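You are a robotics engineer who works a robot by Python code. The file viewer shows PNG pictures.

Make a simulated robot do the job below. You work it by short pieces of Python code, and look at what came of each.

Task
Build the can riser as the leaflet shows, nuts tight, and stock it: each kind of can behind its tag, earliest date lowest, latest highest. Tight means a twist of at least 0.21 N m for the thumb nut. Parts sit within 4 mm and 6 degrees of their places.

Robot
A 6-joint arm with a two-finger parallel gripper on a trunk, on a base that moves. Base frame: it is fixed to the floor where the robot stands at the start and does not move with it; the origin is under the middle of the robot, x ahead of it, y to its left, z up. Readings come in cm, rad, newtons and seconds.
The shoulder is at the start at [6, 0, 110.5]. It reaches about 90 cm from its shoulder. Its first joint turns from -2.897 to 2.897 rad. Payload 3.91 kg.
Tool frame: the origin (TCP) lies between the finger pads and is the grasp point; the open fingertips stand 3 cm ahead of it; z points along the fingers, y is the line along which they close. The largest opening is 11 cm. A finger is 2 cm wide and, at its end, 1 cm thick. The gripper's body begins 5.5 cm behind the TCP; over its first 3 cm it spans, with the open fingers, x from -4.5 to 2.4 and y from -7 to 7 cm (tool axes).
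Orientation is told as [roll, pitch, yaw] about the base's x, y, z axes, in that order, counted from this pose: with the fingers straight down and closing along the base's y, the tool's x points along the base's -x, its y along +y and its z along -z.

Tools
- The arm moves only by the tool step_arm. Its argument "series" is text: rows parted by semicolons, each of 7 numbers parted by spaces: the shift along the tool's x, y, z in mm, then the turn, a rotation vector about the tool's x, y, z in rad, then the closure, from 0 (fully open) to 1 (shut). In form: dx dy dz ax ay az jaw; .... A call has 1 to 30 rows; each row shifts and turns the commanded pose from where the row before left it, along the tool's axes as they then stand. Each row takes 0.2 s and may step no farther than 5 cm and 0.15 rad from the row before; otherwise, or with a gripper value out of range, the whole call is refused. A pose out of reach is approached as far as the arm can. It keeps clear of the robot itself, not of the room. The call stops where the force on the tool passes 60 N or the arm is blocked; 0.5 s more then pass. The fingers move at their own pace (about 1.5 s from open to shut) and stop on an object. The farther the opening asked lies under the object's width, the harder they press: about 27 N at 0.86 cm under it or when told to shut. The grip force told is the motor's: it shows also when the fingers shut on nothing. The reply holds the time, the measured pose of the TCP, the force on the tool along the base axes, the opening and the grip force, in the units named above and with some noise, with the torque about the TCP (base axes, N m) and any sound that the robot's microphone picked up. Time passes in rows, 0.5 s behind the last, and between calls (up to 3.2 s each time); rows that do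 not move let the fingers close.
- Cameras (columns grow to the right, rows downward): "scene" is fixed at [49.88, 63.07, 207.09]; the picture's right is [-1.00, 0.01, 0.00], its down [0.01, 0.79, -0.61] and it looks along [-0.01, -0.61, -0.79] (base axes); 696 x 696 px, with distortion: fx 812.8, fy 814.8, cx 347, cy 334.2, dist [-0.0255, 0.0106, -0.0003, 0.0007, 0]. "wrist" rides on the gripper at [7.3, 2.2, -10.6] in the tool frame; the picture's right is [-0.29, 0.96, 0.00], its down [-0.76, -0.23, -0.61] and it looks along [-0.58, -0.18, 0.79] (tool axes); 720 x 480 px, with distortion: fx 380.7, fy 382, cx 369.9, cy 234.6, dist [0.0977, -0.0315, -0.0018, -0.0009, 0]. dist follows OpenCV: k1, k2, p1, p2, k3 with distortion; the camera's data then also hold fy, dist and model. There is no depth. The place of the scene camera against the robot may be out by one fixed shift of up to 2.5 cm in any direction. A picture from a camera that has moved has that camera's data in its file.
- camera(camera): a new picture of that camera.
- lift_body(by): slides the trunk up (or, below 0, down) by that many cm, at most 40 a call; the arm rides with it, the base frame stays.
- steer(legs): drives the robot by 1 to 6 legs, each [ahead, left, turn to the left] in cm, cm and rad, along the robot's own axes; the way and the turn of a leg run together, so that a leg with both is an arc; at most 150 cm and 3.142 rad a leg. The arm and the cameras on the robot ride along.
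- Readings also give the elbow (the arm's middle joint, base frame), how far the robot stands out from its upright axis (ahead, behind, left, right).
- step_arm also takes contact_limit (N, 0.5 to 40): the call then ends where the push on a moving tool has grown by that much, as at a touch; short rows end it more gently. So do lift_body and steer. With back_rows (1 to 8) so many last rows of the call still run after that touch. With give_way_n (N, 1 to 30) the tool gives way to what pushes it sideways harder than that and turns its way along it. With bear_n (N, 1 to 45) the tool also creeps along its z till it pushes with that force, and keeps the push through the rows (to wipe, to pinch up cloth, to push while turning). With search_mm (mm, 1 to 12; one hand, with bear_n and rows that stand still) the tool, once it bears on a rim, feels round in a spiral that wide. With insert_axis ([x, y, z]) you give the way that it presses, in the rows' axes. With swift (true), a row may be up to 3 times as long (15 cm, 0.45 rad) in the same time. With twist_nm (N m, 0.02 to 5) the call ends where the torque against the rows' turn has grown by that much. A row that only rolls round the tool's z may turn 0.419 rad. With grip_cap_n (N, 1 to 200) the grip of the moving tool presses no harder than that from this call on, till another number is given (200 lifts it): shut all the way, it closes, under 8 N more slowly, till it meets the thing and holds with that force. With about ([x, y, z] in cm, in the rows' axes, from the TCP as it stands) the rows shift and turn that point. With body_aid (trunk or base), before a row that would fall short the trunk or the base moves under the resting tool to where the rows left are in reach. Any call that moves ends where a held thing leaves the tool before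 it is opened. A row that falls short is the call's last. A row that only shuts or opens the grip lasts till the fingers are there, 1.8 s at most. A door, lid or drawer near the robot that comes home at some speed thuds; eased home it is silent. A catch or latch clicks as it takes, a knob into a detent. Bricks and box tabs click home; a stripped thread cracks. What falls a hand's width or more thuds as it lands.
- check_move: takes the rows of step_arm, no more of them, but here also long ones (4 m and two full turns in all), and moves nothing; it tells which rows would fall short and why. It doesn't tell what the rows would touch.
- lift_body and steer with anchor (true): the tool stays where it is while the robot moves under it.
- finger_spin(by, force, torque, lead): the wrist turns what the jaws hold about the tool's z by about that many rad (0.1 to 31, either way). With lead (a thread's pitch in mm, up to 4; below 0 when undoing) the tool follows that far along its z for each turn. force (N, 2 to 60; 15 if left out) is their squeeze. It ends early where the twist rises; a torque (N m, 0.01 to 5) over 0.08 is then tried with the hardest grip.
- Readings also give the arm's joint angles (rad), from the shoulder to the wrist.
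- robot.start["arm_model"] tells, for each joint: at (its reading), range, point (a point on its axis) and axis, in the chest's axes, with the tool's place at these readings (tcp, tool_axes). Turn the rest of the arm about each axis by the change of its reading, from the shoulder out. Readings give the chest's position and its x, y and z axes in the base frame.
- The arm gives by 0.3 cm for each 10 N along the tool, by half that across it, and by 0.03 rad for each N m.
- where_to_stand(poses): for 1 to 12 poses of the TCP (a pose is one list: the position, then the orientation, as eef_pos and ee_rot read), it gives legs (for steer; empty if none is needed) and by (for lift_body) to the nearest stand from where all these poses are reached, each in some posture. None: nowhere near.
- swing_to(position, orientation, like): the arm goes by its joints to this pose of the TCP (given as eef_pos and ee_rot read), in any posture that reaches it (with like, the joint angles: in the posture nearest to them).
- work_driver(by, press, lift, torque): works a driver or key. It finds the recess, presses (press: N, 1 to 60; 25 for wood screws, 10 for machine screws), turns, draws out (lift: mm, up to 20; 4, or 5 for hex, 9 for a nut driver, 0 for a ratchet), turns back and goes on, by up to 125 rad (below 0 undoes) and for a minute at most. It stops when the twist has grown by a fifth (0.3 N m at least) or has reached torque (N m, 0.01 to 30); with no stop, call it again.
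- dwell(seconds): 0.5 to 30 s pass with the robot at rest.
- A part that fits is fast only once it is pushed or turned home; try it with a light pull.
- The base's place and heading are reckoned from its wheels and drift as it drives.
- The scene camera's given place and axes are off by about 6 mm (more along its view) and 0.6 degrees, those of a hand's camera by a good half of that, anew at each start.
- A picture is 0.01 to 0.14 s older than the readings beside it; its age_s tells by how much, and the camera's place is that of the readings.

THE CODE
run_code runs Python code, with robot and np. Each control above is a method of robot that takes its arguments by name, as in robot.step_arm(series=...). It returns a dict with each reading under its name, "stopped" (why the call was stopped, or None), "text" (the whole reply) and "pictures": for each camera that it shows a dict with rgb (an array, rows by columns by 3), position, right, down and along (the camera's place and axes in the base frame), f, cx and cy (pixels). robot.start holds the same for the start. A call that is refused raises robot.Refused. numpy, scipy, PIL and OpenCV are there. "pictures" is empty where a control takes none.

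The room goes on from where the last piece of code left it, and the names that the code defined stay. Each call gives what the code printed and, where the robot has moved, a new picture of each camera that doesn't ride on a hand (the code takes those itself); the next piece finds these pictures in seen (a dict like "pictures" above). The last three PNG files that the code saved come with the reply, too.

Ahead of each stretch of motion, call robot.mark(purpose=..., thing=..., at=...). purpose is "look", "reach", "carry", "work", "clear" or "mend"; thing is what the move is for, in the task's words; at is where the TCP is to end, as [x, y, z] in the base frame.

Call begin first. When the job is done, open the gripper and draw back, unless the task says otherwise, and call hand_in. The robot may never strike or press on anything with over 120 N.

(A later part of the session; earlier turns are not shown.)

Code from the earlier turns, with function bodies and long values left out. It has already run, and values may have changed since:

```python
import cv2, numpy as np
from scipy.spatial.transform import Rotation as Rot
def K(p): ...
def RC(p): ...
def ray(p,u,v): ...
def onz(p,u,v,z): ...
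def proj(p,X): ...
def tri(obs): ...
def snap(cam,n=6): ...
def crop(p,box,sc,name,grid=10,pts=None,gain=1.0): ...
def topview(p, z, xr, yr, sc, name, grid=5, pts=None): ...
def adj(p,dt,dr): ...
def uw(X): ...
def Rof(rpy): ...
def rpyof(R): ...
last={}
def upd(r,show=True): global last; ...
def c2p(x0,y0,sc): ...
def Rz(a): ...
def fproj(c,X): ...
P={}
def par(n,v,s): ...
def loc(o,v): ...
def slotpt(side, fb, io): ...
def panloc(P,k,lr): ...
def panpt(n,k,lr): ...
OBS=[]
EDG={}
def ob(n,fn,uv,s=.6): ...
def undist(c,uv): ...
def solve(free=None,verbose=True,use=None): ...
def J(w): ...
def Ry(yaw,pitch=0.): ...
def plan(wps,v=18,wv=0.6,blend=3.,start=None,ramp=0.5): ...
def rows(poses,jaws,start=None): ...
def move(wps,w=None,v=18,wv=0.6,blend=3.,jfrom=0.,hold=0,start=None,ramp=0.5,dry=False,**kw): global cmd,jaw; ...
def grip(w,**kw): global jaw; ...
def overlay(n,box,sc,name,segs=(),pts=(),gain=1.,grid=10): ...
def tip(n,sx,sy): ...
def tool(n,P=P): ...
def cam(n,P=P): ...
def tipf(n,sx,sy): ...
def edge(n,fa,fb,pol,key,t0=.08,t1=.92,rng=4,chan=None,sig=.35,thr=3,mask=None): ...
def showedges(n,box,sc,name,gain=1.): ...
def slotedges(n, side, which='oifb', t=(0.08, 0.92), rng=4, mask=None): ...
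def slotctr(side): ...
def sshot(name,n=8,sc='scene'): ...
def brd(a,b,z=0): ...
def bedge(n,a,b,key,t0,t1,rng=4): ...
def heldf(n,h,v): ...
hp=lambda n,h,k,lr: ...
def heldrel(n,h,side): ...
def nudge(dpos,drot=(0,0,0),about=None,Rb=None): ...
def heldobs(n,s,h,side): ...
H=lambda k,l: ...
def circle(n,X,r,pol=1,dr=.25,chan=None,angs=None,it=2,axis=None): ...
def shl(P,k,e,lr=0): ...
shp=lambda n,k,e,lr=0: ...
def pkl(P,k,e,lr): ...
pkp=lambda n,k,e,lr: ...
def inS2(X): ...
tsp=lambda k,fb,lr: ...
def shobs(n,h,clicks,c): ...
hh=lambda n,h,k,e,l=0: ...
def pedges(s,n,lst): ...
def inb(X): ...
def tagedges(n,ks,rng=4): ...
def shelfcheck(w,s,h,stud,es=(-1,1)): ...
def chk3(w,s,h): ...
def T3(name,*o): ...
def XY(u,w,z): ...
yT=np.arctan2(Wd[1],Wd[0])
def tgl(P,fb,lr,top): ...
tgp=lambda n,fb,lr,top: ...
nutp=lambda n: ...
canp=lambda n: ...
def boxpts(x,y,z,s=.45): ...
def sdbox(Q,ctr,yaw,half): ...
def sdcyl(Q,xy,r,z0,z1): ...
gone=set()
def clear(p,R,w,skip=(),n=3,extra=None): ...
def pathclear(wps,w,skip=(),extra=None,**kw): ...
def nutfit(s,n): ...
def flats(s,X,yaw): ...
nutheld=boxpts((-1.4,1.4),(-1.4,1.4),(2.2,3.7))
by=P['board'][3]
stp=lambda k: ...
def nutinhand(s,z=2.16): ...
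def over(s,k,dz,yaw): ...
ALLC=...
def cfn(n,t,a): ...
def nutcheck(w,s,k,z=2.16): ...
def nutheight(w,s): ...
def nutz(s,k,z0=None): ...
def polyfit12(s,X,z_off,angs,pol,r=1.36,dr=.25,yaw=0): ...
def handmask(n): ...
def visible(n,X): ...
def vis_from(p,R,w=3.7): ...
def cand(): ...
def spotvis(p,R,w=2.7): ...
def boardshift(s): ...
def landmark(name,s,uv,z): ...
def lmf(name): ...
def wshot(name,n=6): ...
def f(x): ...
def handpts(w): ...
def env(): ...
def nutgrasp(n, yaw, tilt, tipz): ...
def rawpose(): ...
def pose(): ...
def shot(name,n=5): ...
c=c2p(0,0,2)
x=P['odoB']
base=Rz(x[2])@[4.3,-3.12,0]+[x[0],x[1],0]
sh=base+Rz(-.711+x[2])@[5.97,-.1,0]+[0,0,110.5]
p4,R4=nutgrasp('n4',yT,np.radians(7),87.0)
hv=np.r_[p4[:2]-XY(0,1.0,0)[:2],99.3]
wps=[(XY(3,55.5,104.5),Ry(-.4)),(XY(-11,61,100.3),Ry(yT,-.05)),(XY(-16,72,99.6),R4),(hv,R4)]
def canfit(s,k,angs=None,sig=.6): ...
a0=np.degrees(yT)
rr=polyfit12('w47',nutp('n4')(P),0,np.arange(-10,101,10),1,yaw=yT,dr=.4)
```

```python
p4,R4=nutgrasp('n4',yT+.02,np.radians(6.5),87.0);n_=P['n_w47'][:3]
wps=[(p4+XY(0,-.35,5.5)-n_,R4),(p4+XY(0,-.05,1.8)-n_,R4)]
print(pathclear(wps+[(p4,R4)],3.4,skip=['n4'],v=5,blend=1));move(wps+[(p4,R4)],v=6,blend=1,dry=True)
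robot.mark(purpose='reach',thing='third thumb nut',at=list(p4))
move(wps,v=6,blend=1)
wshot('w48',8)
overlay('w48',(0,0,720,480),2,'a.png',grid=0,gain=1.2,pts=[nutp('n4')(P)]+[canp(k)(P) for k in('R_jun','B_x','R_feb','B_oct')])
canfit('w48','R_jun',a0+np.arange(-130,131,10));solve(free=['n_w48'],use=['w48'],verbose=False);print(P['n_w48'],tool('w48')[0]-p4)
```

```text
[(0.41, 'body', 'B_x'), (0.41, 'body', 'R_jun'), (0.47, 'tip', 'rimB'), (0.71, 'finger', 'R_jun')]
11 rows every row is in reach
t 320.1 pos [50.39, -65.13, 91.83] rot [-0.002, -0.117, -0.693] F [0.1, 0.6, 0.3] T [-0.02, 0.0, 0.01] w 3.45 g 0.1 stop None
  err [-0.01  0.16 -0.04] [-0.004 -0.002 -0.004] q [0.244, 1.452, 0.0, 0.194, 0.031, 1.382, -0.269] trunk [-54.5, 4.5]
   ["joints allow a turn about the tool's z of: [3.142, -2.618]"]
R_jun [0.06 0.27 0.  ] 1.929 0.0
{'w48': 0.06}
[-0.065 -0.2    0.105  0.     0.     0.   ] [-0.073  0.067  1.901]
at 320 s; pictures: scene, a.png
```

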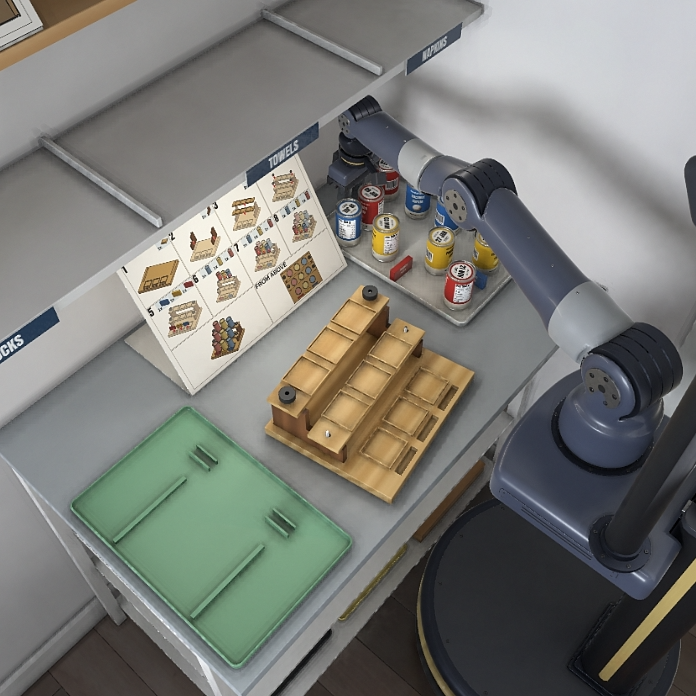

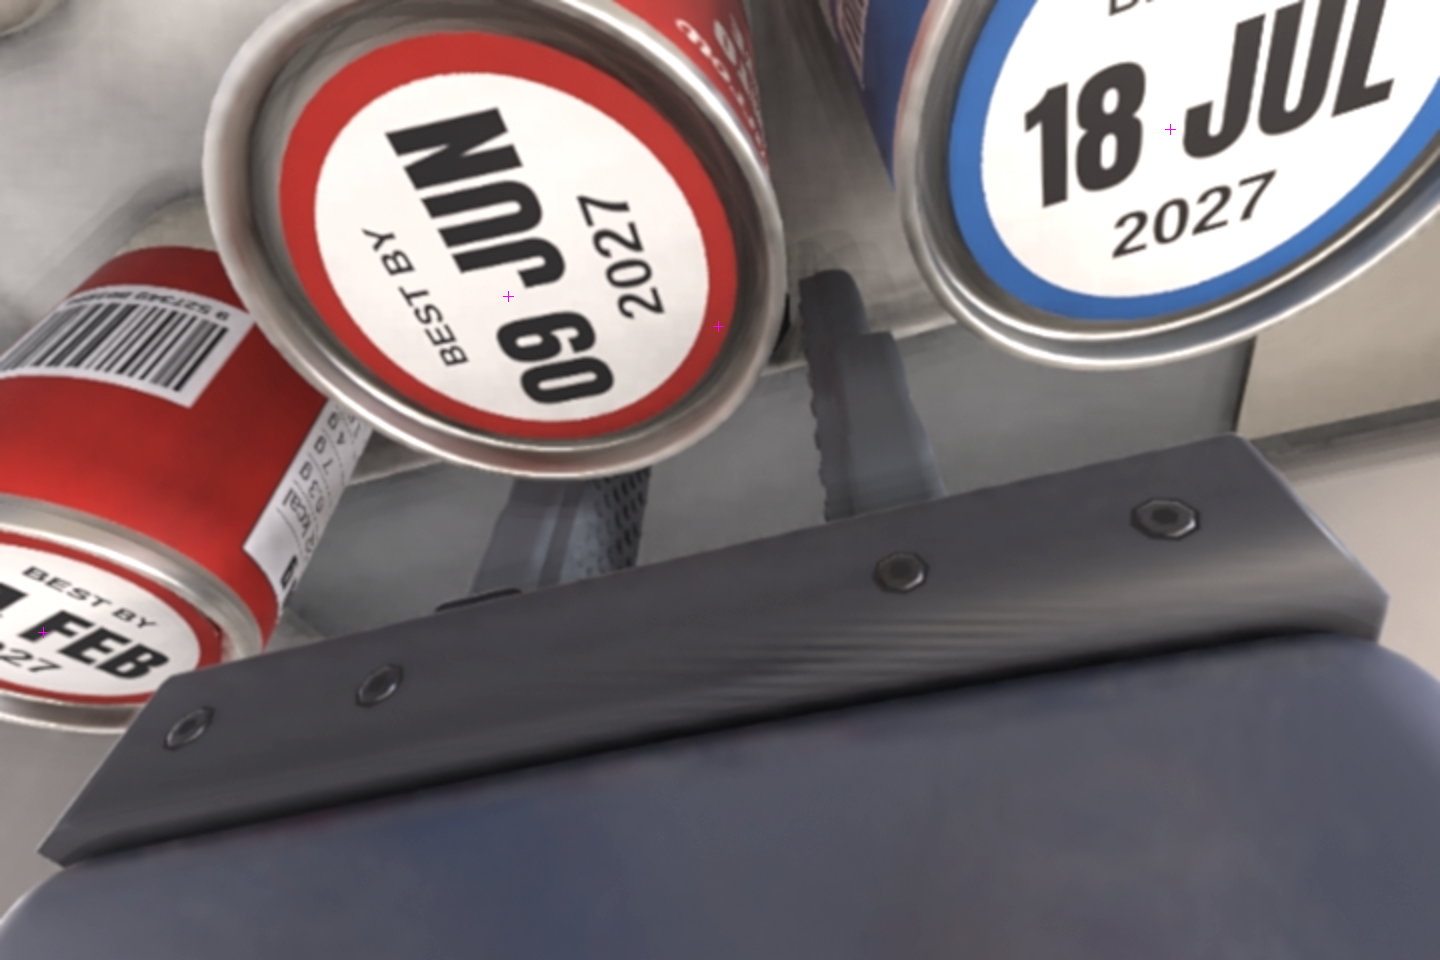

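```python
import inspect
print(last['text'] if isinstance(last,dict) and 'text' in last else last)
print(pose())
print(p4, R4, P['n_w48'])
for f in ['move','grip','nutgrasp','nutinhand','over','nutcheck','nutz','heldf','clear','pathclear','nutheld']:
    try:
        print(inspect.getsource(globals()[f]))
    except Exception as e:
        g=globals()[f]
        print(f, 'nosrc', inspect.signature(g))
print([k for k in P.keys()])
```

```text
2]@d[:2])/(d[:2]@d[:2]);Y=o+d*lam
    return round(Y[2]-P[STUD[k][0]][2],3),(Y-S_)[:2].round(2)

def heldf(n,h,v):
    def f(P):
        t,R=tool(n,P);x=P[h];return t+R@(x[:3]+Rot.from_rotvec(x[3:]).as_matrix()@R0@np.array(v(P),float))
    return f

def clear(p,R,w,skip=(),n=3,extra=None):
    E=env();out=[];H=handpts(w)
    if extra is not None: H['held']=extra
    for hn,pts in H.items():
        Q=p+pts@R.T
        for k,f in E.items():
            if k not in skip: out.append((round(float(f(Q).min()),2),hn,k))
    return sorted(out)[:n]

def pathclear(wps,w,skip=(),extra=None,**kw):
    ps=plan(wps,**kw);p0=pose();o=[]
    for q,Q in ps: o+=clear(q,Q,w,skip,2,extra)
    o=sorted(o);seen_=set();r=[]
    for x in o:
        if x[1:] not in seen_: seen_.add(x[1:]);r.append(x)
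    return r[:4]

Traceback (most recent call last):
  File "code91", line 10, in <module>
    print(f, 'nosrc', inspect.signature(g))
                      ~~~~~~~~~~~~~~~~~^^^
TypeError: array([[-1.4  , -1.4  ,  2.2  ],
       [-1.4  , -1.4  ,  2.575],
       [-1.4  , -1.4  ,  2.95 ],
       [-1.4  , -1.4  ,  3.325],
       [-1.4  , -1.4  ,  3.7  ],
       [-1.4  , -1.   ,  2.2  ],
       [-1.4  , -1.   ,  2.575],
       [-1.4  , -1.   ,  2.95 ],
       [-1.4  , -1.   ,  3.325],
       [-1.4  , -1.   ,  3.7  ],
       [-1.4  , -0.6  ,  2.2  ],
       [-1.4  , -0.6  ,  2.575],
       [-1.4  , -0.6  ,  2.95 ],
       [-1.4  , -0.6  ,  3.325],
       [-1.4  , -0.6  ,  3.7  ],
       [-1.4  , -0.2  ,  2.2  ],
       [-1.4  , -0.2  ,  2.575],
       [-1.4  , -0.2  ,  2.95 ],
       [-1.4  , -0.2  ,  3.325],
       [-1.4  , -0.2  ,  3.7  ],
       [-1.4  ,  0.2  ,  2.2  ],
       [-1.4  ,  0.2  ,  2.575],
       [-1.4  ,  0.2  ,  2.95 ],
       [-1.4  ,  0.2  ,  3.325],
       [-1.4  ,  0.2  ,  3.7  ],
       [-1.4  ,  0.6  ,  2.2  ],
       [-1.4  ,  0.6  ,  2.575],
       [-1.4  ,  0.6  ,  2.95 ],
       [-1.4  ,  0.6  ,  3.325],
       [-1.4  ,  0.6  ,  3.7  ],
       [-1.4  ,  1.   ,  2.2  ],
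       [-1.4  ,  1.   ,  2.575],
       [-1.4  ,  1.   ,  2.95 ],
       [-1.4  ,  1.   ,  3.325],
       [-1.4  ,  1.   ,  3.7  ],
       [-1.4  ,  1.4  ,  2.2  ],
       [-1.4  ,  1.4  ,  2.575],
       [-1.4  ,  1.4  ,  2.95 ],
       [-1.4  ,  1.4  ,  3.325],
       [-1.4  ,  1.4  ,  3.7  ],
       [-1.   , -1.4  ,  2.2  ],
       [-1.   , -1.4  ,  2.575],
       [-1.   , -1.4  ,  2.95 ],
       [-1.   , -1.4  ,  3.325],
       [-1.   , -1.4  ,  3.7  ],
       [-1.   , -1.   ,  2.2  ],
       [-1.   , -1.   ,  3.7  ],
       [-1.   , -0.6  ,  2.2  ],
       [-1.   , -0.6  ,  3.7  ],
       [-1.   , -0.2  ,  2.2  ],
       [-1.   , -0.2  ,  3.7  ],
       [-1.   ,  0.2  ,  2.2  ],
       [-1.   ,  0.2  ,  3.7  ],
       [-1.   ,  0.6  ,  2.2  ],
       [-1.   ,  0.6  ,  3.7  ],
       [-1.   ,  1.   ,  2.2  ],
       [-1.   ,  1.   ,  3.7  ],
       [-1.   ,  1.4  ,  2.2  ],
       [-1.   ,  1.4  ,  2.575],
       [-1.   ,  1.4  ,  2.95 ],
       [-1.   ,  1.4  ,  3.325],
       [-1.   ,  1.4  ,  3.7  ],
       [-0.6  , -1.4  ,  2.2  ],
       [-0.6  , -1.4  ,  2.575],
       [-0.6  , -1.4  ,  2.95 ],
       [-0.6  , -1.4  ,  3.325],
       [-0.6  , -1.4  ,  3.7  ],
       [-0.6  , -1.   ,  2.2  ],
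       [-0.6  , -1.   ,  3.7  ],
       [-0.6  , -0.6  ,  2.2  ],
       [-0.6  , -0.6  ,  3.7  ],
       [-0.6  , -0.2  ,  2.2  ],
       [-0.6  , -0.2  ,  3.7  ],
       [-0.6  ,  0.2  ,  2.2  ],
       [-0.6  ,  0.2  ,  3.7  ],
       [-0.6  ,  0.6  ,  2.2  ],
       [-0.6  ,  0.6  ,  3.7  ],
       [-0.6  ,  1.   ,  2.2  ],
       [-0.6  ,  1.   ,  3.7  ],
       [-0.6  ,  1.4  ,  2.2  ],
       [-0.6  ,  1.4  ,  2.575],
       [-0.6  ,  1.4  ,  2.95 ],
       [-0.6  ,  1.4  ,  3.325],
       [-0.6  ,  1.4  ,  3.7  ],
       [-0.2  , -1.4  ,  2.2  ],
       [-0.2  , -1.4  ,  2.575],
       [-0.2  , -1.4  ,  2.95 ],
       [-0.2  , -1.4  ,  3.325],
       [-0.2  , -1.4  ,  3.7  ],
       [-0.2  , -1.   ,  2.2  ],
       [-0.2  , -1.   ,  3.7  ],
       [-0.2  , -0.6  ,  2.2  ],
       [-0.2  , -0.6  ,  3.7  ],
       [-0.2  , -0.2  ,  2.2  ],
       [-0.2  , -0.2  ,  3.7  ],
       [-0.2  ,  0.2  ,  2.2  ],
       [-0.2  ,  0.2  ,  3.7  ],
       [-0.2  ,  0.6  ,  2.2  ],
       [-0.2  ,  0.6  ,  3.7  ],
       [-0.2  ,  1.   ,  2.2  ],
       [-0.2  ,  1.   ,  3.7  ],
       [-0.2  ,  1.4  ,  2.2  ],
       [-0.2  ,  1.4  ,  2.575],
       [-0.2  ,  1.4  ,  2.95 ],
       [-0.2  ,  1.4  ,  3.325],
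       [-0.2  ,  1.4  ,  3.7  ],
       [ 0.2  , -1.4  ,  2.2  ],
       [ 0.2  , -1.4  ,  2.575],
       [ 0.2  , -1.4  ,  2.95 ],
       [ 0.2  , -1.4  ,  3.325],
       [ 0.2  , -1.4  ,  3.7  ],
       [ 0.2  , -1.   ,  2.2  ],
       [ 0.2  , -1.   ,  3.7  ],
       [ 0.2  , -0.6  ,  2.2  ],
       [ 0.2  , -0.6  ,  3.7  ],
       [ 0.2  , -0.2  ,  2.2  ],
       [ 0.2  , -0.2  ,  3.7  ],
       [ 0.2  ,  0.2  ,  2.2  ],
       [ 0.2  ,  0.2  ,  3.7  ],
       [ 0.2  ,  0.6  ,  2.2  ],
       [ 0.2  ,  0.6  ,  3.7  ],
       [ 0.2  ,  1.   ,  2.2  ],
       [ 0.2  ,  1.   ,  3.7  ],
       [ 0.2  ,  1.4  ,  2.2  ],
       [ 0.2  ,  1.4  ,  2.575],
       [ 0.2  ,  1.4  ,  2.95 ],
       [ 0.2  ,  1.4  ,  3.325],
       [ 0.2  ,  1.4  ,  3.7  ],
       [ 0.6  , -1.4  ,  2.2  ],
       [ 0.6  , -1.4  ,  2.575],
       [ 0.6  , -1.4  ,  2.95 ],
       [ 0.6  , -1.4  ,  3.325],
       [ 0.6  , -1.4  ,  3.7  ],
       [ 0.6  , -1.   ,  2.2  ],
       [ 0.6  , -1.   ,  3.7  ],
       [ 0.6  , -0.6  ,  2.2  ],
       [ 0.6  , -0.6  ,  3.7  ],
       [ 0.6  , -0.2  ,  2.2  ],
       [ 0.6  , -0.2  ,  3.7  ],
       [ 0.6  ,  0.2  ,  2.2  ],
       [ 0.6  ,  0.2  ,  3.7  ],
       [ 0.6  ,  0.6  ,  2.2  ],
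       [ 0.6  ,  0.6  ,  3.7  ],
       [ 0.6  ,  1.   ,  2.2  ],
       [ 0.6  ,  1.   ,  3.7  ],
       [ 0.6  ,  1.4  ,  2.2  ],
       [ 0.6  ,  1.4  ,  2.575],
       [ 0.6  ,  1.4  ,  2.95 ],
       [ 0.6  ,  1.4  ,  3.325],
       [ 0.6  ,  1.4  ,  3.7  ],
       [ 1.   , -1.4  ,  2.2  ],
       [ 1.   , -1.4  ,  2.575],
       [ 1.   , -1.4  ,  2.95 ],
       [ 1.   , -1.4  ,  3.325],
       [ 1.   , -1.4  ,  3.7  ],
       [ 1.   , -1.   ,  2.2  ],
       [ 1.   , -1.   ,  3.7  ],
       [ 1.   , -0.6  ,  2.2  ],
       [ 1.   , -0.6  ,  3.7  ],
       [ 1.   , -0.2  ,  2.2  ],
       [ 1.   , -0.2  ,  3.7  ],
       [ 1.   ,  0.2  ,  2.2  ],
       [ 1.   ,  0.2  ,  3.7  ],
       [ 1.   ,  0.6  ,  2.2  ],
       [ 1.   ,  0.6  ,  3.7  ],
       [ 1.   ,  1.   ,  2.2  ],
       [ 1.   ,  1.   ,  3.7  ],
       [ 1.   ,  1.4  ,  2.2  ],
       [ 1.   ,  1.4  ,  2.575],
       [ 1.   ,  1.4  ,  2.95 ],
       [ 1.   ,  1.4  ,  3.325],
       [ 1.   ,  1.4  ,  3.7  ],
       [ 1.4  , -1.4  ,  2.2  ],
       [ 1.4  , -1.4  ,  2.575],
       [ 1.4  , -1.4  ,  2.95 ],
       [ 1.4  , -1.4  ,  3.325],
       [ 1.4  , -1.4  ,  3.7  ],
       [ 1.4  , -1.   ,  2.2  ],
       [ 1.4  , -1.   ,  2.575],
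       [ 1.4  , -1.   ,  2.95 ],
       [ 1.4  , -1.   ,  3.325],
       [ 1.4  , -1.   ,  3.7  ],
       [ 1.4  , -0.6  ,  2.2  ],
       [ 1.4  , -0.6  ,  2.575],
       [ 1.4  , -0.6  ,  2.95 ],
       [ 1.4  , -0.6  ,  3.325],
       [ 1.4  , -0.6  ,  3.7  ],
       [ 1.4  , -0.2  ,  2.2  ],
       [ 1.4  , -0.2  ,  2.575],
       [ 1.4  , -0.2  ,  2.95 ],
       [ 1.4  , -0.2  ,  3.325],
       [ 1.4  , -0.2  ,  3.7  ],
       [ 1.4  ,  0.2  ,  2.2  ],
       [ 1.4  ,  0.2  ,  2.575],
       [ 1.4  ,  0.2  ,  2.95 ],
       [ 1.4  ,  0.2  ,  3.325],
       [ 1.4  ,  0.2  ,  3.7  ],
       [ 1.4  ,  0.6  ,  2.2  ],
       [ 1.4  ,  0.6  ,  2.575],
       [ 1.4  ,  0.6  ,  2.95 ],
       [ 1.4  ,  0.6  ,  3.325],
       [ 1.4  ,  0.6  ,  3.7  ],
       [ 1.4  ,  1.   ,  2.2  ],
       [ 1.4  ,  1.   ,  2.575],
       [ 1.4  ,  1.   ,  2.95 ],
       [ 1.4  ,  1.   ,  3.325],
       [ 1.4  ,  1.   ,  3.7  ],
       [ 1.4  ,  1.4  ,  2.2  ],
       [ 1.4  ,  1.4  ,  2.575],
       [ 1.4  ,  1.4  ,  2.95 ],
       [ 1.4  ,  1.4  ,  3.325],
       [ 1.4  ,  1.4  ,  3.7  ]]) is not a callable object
at 320 s; pictures: none, as the robot has not moved
```

```python
print(last['text'][:1500])
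print(pose())
print(p4, R4, P['n_w48'])
```

```text
time: 320.1
eef_pos: [50.39, -65.13, 91.83]
ee_rot: [-0.002, -0.117, -0.693]
ft_force: [0.1, 0.6, 0.3]
ft_torque: [-0.02, 0.0, 0.01]
grip_width: 3.45
grasp_force: 0.1
joint angles: [0.244, 1.452, 0.0, 0.194, 0.031, 1.382, -0.269]
elbow: [29.27, -36.43, 117.87]
joints allow a turn about the tool's z of: [3.142, -2.618]
trunk travel left (down, up): [-54.5, 4.5]
robot x, y, heading: [4.37, -3.07, -0.711]
stands out: [79.4, 29.6, 29.6, 29.6]
chest position: [4.25, -3.2, 110.46]
chest axes: [[0.7569, -0.6535, -0.0015], [0.6535, 0.7569, 0.0], [0.0011, -0.0009, 1.0]]
(array([ 50.334, -64.968,  91.83 ]), array([[-0.766,  0.637,  0.089],
       [ 0.632,  0.771, -0.076],
       [-0.117, -0.002, -0.993]]))
[ 50.343 -65.236  90.033] [[-0.769  0.634  0.088]
 [ 0.63   0.774 -0.072]
 [-0.113  0.    -0.994]] [-0.065 -0.2    0.105  0.     0.     0.   ]
at 320 s; pictures: none, as the robot has not moved
```

```python
robot.mark(purpose='reach',thing='thumb nut',at=[round(float(x),1) for x in p4])
move([(p4-P['n_w48'][:3],R4)],v=2.5,contact_limit=3,ramp=.2)
print(last['stopped'])
if last['stopped'] is None:
    grip(0)
wshot('w49');sshot('s48')
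crop(cam('w49'),(0,0,720,480),1,'a.png',grid=0)
```

```text
t 321.4 pos [50.44, -65.23, 89.86] rot [-0.002, -0.117, -0.693] F [-0.3, 0.2, 0.7] T [-0.03, 0.01, 0.04] w 3.45 g 0.1 stop None
  err [-0.02 -0.03 -0.07] [-0.004 -0.002 -0.004] q [0.244, 1.484, 0.0, 0.185, 0.031, 1.361, -0.269] trunk [-54.5, 4.5]
   ["joints allow a turn about the tool's z of: [3.142, -2.618]"]
None
t 322.0 pos [50.43, -65.36, 89.95] rot [-0.002, -0.117, -0.693] F [0.8, -0.6, -0.3] T [0.01, -0.02, -0.02] w 2.71 g 27.2 stop None
at 322 s; pictures: scene, a.png
```

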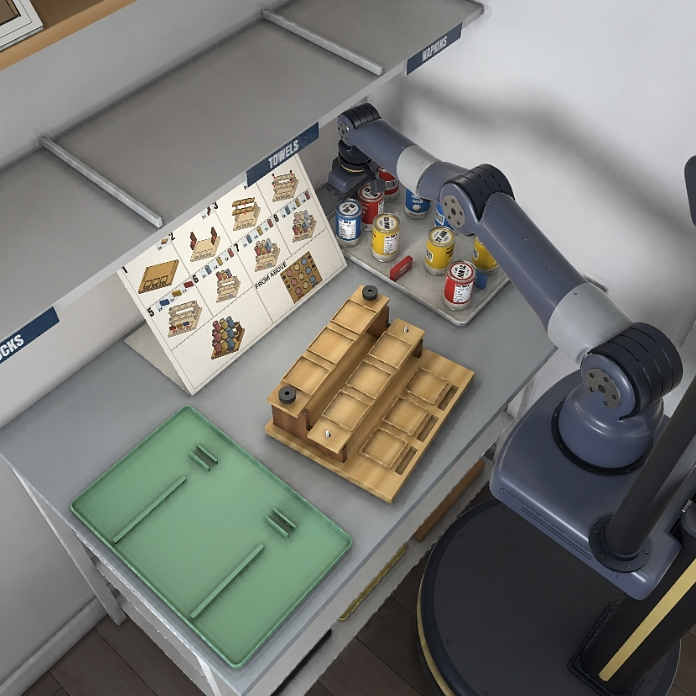

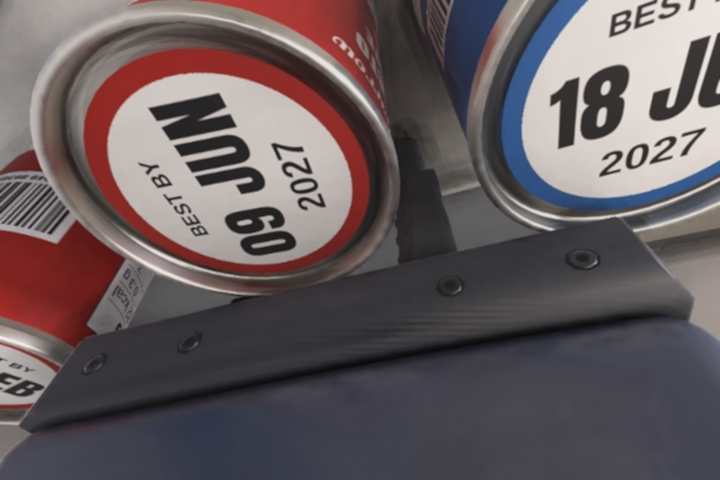

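```python
gone.add('n4')
print(P['zz'],P['fing'],P['panel'],P['shelf'],P['pock'],P['hiS'],P['loS'])
t,R=pose();print(uw(t),uw(stp('lR')(P)),stp('lR')(P),by)
vn0=R4.T@(nutp('n4')(P)-(t+P['n_w48'][:3]));print('nut top in tool',vn0)
tl=np.radians(6.7)
Q=Ry(by,-tl)
hov=stp('lR')(P)+[0,0,4.6+1.5]-Q@vn0
u0,w0=uw(t)[:2]
wps=[(t+XY(0,-.35,5.5),R),(XY(u0,79.5,100),R),(XY(u0+1,60,101.5),Ry(yT+.05,-tl)),(hov+[0,0,2.5],Q),(hov,Q)]
print(hov,uw(hov))
print(pathclear(wps,2.7,extra=nutheld,v=14,blend=2))
move(wps,v=14,blend=2,dry=True)
print(ALLC)
```

```text
[86.196 87.743 94.569] [ 0.002  0.962  3.061 -0.     0.067] [14.057  1.119  5.371  9.797  0.099 -3.709  3.862  1.951] [29.012  6.042  0.971 12.775 -0.009] [7.391 2.995 2.995 0.493] [ 53.193 -20.832  97.282  -2.118] [ 46.601 -16.981  92.801  -2.116]
[-16.914  80.637  89.95 ] [ 4.746 48.538 93.927] [ 40.009 -27.888  93.927] -0.5522686148715431
nut top in tool [0.046 0.146 2.322]
[ 39.74  -27.894 102.338] [  4.567  48.338 102.338]
[(0.05, 'held', 'rimB'), (0.52, 'held', 'R_jun'), (0.54, 'tip', 'rimB'), (0.93, 'finger', 'R_jun')]
23 rows every row is in reach
[('hiS', 'p', (-1, 1, 1)), ('hiS', 'p', (-1, 1, -1)), ('hiS', 'p', (-1, -1, 1)), ('hiS', 'p', (-1, -1, -1)), ('hiS', 'p', (0, 1, 1)), ('hiS', 'p', (0, 1, -1)), ('hiS', 'p', (0, -1, 1)), ('hiS', 'p', (0, -1, -1)), ('hiS', 'p', (1, 1, 1)), ('hiS', 'p', (1, 1, -1)), ('hiS', 'p', (1, -1, 1)), ('hiS', 'p', (1, -1, -1)), ('loS', 'p', (-1, 1, 1)), ('loS', 'p', (-1, 1, -1)), ('loS', 'p', (-1, -1, 1)), ('loS', 'p', (-1, -1, -1)), ('loS', 'p', (0, 1, 1)), ('loS', 'p', (0, 1, -1)), ('loS', 'p', (0, -1, 1)), ('loS', 'p', (0, -1, -1)), ('loS', 'p', (1, 1, 1)), ('loS', 'p', (1, 1, -1)), ('loS', 'p', (1, -1, 1)), ('loS', 'p', (1, -1, -1)), ('hiS', 'c', (1, 1)), ('hiS', 'c', (1, -1)), ('hiS', 'c',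 (-1, 1)), ('hiS', 'c', (-1, -1)), ('loS', 'c', (1, 1)), ('loS', 'c', (1, -1)), ('loS', 'c', (-1, 1)), ('loS', 'c', (-1, -1))]
at 322 s; pictures: scene
```

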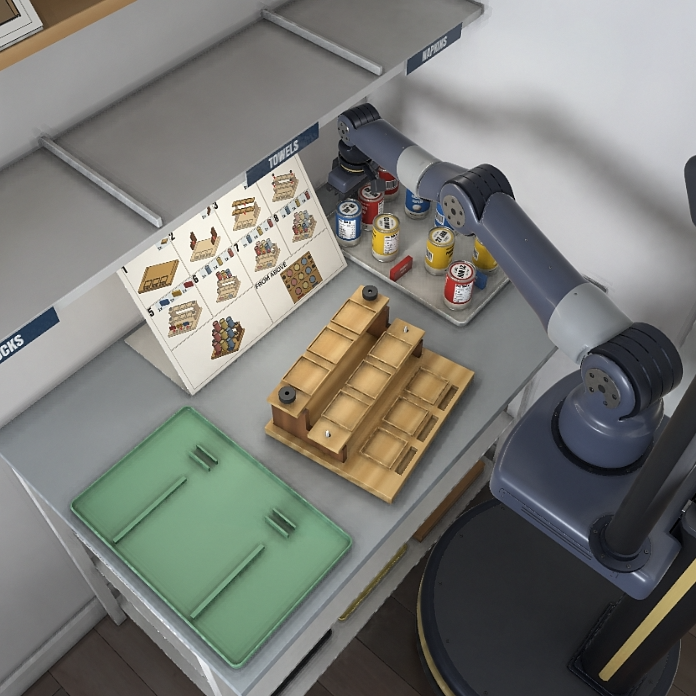

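```python
wps=[(t+XY(0,-.2,5.5),R),(XY(u0,79.8,100.3),R),(XY(u0+1,60,101.7),Ry(yT+.05,-tl)),(hov+[0,0,1.5],Q),(hov,Q)]
print(pathclear(wps,2.7,extra=nutheld,v=13,blend=2))
robot.mark(purpose='carry',thing='thumb nut',at=[round(float(x),1) for x in hov])
move(wps,v=13,blend=2,ramp=.7)
wshot('w50');sshot('s49')
c=cam('w50');t,R=tool('w50')
overlay('w50',(150,60,600,400),2,'a.png',pts=[t+R@vn0,stp('lR')(P)]+[cfn(*a)(P) for a in ALLC if a[0]=='loS' or a[0]=='hiS'],gain=1.3)
```

```text
[(0.04, 'held', 'rimB'), (0.52, 'tip', 'rimB'), (0.77, 'held', 'R_jun'), (0.97, 'finger', 'R_jun')]
t 327.5 pos [39.78, -28.05, 102.78] rot [0.005, -0.109, -0.551] F [0.1, 0.1, -0.1] T [0.0, 0.0, 0.03] w 2.71 g 27.3 stop None
  err [-0.13 -0.03  0.44] [0.008 0.004 0.005] q [-0.115, 0.365, 0.0, 1.852, 0.014, 0.817, -0.056] trunk [-54.5, 4.5]
   ["joints allow a turn about the tool's z of: [2.967, -2.967]"]
at 327 s; pictures: scene, a.png
```

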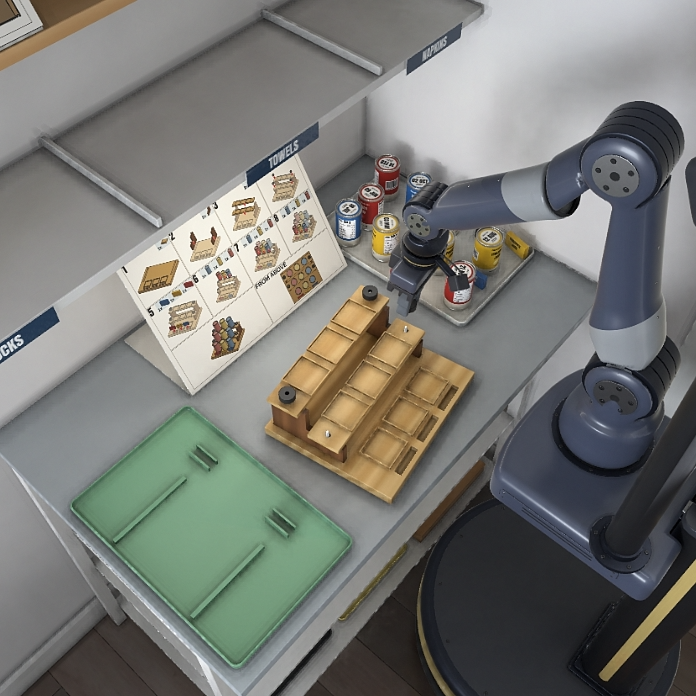

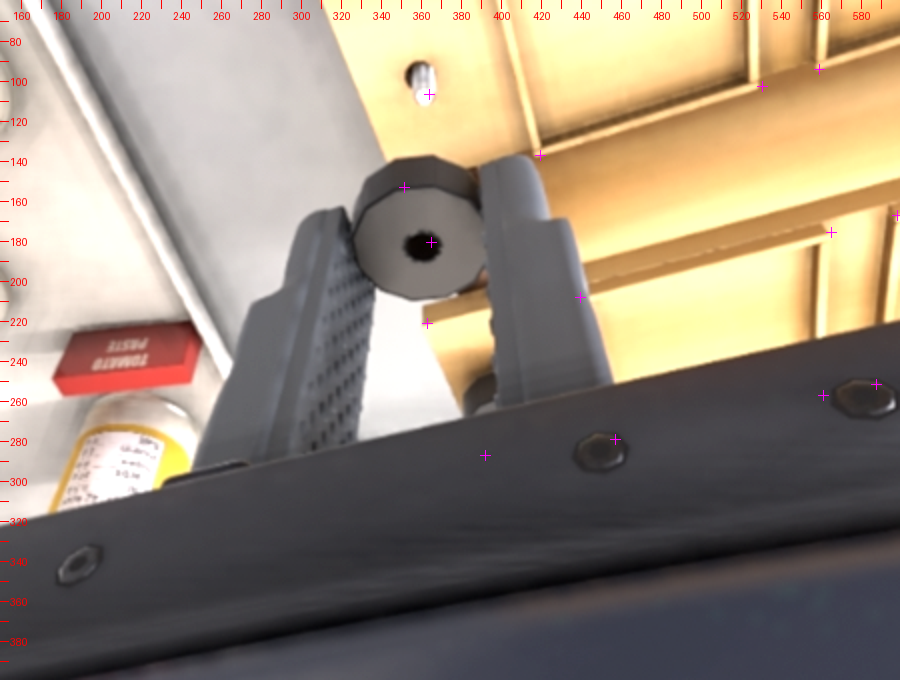

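```python
for o in OBS[-14:]: print(o[0],o[2],o[3])
print([k for k in EDG if k[0] in ('w40','w41','w42','w43','w44','w45')])
overlay('w50',(320,50,470,160),7,'a.png',pts=[stp('lR')(P)]+[cfn(*a)(P) for a in ALLC],gain=.9)
overlay('w50',(490,40,640,200),6,'b.png',pts=[cfn(*a)(P) for a in ALLC],gain=.9)
overlay('w50',(0,0,720,480),1,'c.png',pts=[cfn(*a)(P) for a in ALLC],grid=0)
for a in ALLC:
    uv=fproj(cam('w50'),cfn(*a)(P))[0]
    if 0<uv[0]<720 and 0<uv[1]<260: print(a,uv.round(1))
```

```text
w46 [337.5 226.5] 0.7
w46 [360.5 228.5] 0.7
w46 [236.  60.] 0.7
w46 [345.5  72.5] 0.7
w46 [370.  75.] 0.7
w46 [473.5  84. ] 0.7
w46 [497.5  86. ] 0.7
w46 [601.  94.] 0.7
w46 [ 28.  139.5] 1.0
w46 [ 25.5 124. ] 1.0
w47 [149.721 188.667] 0.6
w47 [309.025  54.2  ] 0.6
w47 [497.972  -3.303] 1.5
w48 [261.029 139.172] 0.6
[('w41', 'back'), ('w42', 'back')]
('hiS', 'p', (0, 1, 1)) [587.9 251.7]
('hiS', 'p', (0, 1, -1)) [598.1 167.2]
('hiS', 'p', (0, -1, 1)) [713.2 225.7]
('hiS', 'p', (1, 1, -1)) [439.8 208.1]
('hiS', 'p', (1, -1, 1)) [561.2 257.2]
('hiS', 'p', (1, -1, -1)) [565.3 175.7]
('loS', 'p', (0, 1, 1)) [559.2  94. ]
('loS', 'p', (0, -1, 1)) [694.4  51.6]
('loS', 'p', (1, 1, 1)) [419.7 137.1]
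('loS', 'p', (1, 1, -1)) [392.4  22.8]
('loS', 'p', (1, -1, 1)) [530.6 103. ]
('hiS', 'c', (1, -1)) [363.3 221.1]
('loS', 'c', (1, 1)) [351.5 153.3]
('loS', 'c', (1, -1)) [309.8  48.8]
at 327 s; pictures: a.png, b.png, c.png
```

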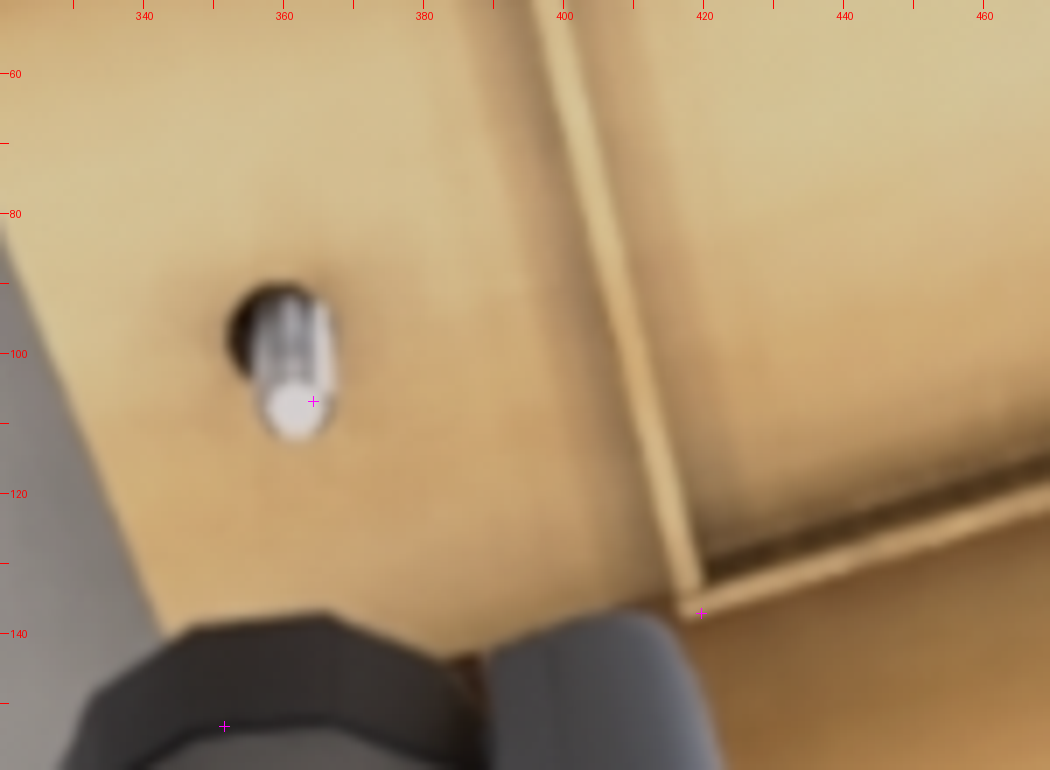

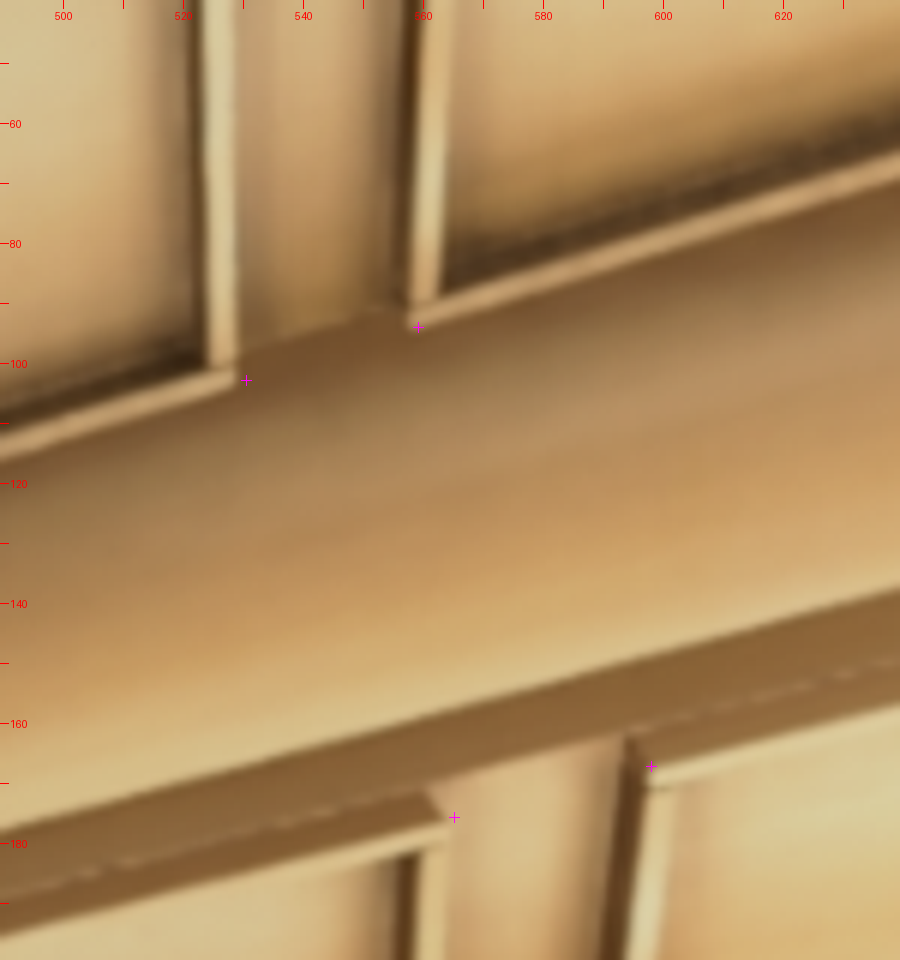

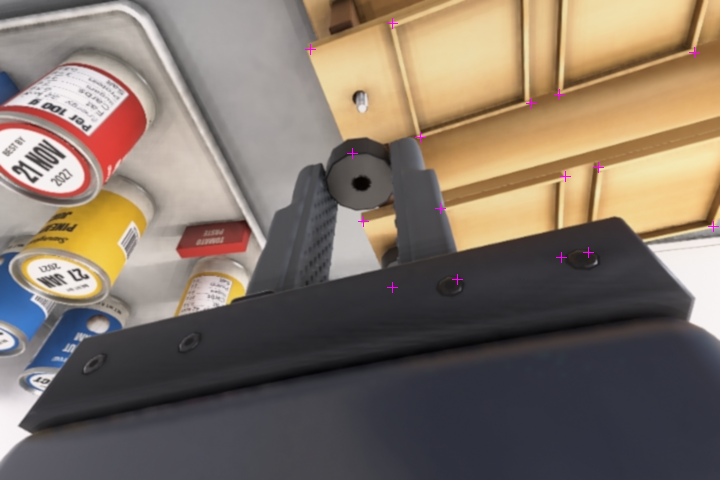

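```python
overlay('w50',(295,5,415,75),8,'a.png',pts=[cfn(*a)(P) for a in ALLC],gain=.9)
overlay('w50',(320,130,410,230),9,'b.png',gain=1.6)
A=c2p(320,50,7);B=c2p(490,40,6)
ob('w50',pkp('loS',1,1,1),A(682,620),.6)
ob('w50',stp('lR'),A(295,411),.4)
ob('w50',pkp('loS',1,-1,1),B(237,384),.6)
ob('w50',pkp('loS',0,1,1),B(408,331),.6)
ob('w50',pkp('hiS',1,-1,-1),B(447,820),.7)
ob('w50',pkp('hiS',0,1,-1),B(648,771),.7)
solve(free=['n_w50'],use=['w50'])
print(fproj(cam('w50'),stp('lR')(P)),A(295,411))
for z in (2.1,2.2,2.3,2.4): print(z,nutinhand('w50',z))
```

```text
n_w50 [0.1061, 0.0693, -0.1367, 0.0012, -0.0005, -0.0017] +- [0.032 0.025 0.044 0.002 0.002 0.002]
{'w50': 0.37}
[[361.696 107.851]] (361.64285714285717, 108.21428571428572)
2.1 (array([0.128, 0.007, 2.086]), np.float64(0.3556584067840568), 0.017726254030176494)
2.2 (array([ 0.071, -0.014,  2.192]), np.float64(0.35926447585532195), 0.018536038068328087)
2.3 (array([ 0.014, -0.036,  2.298]), np.float64(0.3611544344306623), 0.018129222302951165)
2.4 (array([-0.045, -0.057,  2.405]), np.float64(0.3642724585582607), 0.0185909292340786)
at 327 s; pictures: a.png, b.png
```

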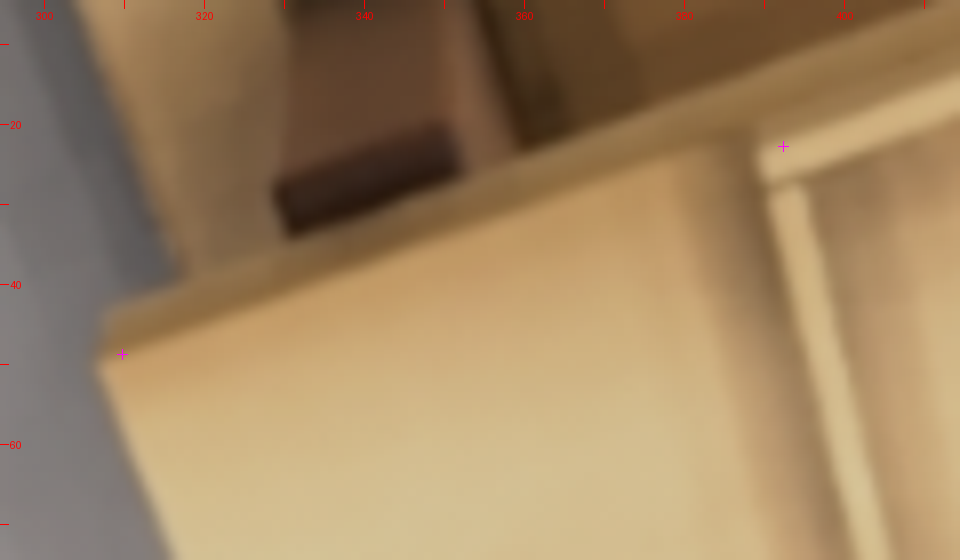

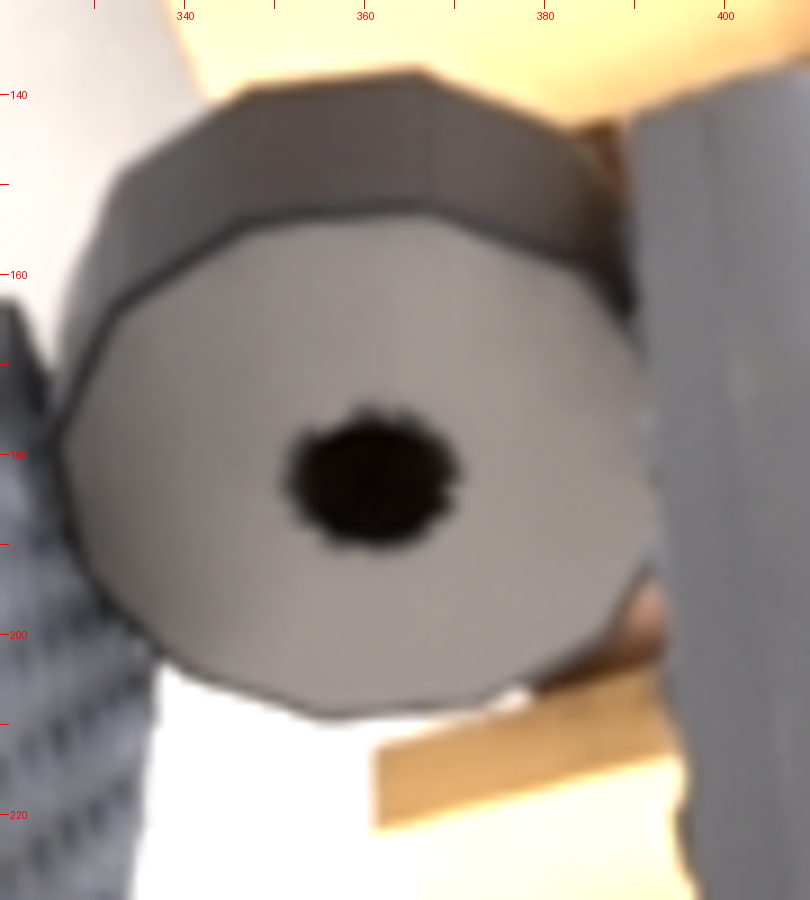

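```python
C=c2p(295,5,8)
ob('w50',shp('loS','c',1,-1),C(97,366),.6);ob('w50',pkp('loS',1,1,-1),C(757,152),.6)
solve(free=['n_w50'],use=['w50'])
vn=nutinhand('w50',2.22)[0];print(vn)
def over2(s,k,dz,Q):
    n=P['n_'+s]
    return stp(k)(P)+[0,0,dz+1.5]-Q@vn-n[:3],Rot.from_rotvec(-n[3:]).as_matrix()@Q
pp,QQ=over2('w50','lR',.35,Q)
print(clear(pp+P['n_w50'][:3],Q,2.7,extra=nutheld,n=5))
robot.mark(purpose='carry',thing='thumb nut',at=[round(float(x),1) for x in pp])
move([(pp,QQ)],v=6,ramp=.4)
wshot('w51');sshot('s50')
t,R=tool('w51')
overlay('w51',(250,0,720,260),2,'a.png',pts=[t+R@vn]+[cfn(*a)(P) for a in ALLC],gain=1.)
overlay('s50',(370,285,440,355),12,'b.png',pts=[t+R@vn,stp('lR')(P)],gain=1.5)
for a in ALLC:
    uv=fproj(cam('w51'),cfn(*a)(P))[0]
    if 0<uv[0]<720 and 0<uv[1]<260: print(a,uv.round(1))
```

```text
n_w50 [0.1034, 0.0765, -0.1365, 0.0013, -0.0005, -0.0026] +- [0.025 0.023 0.037 0.002 0.002 0.002]
{'w50': 0.33}
[ 0.059 -0.019  2.213]
[(1.24, 'held', 'low'), (1.29, 'held', 'low2'), (1.48, 'tip', 'low'), (1.98, 'tip', 'low2'), (2.14, 'held', 'riser-1')]
t 328.9 pos [39.84, -28.0, 97.91] rot [0.002, -0.119, -0.552] F [0.2, 0.0, 0.0] T [0.02, -0.01, 0.01] w 2.71 g 26.5 stop None
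  err [-0.08 -0.03 -0.21] [ 0.002 -0.003  0.001] q [-0.117, 0.464, 0.0, 1.901, 0.012, 0.658, -0.054] trunk [-54.5, 4.5]
   ["joints allow a turn about the tool's z of: [2.967, -2.967]"]
('hiS', 'p', (0, 1, -1)) [657.6 239.9]
('hiS', 'p', (1, -1, -1)) [615.2 248.6]
('loS', 'p', (0, 1, 1)) [601.6 141.2]
('loS', 'p', (1, 1, 1)) [430.8 187.9]
('loS', 'p', (1, 1, -1)) [400.  63.]
('loS', 'p', (1, -1, 1)) [566. 151.]
('loS', 'c', (1, 1)) [349.9 203.7]
('loS', 'c', (1, -1)) [298.3  91.4]
at 329 s; pictures: scene, a.png, b.png
```

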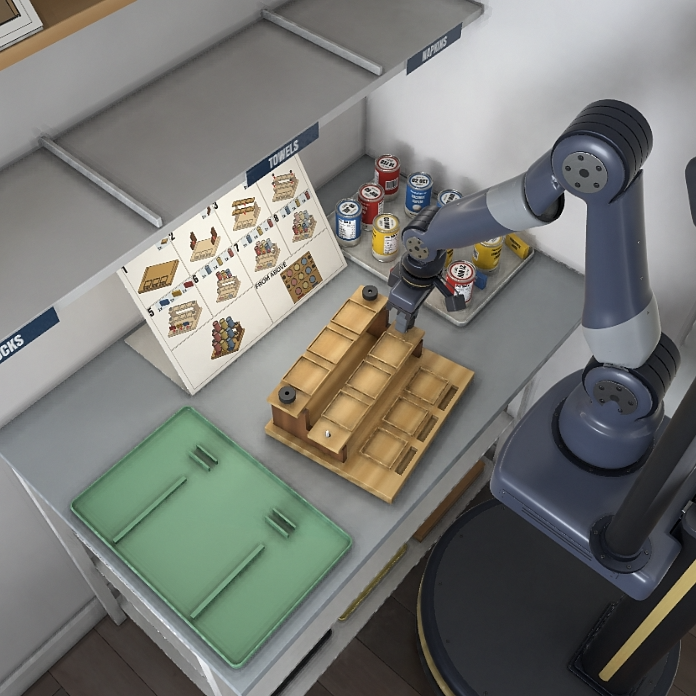

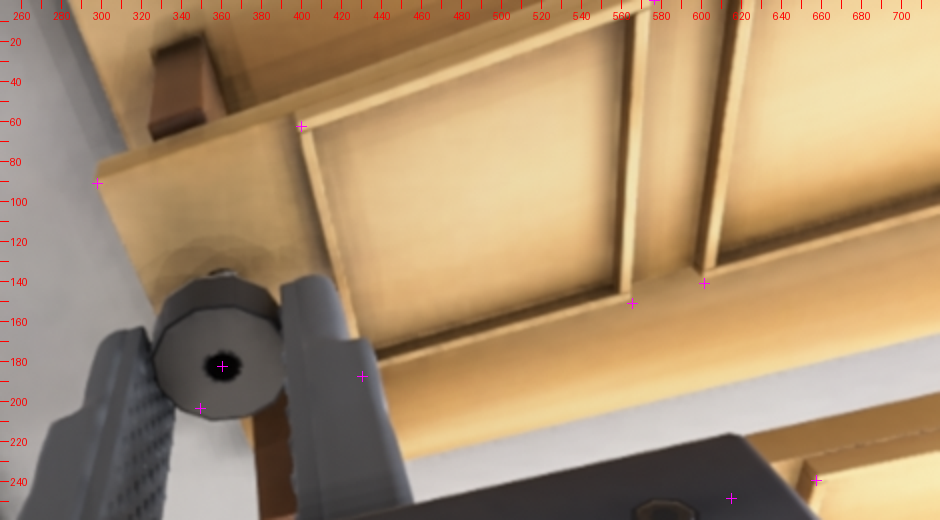

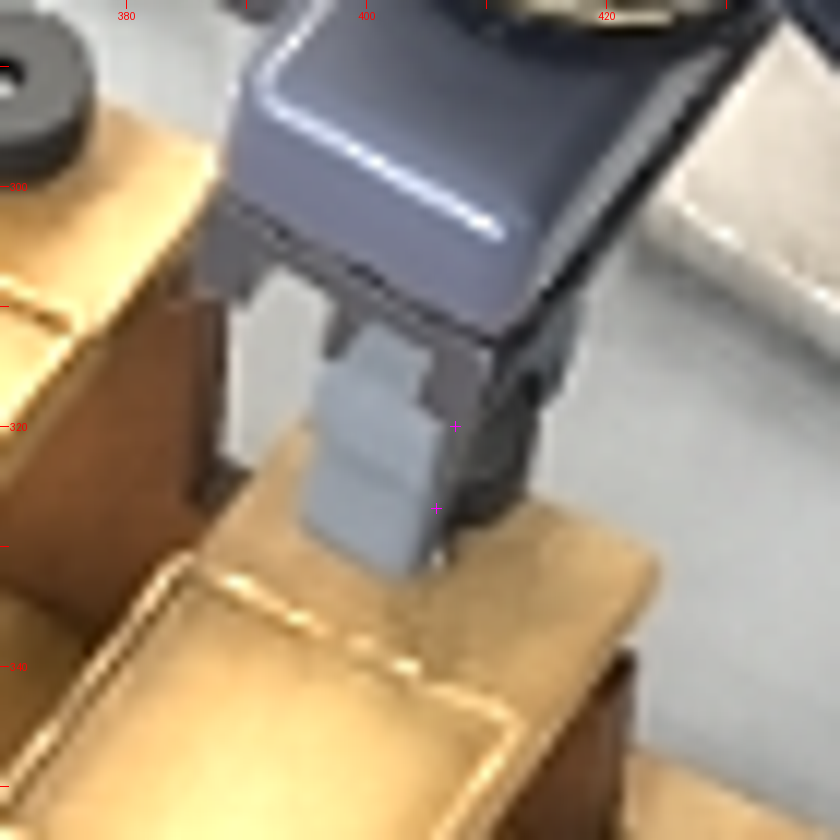

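```python
overlay('w51',(285,45,415,145),8,'a.png',pts=[cfn(*a)(P) for a in ALLC],gain=1.)
overlay('w51',(545,120,675,250),7,'b.png',pts=[cfn(*a)(P) for a in ALLC],gain=1.)
```

```text
at 329 s; pictures: a.png, b.png
```

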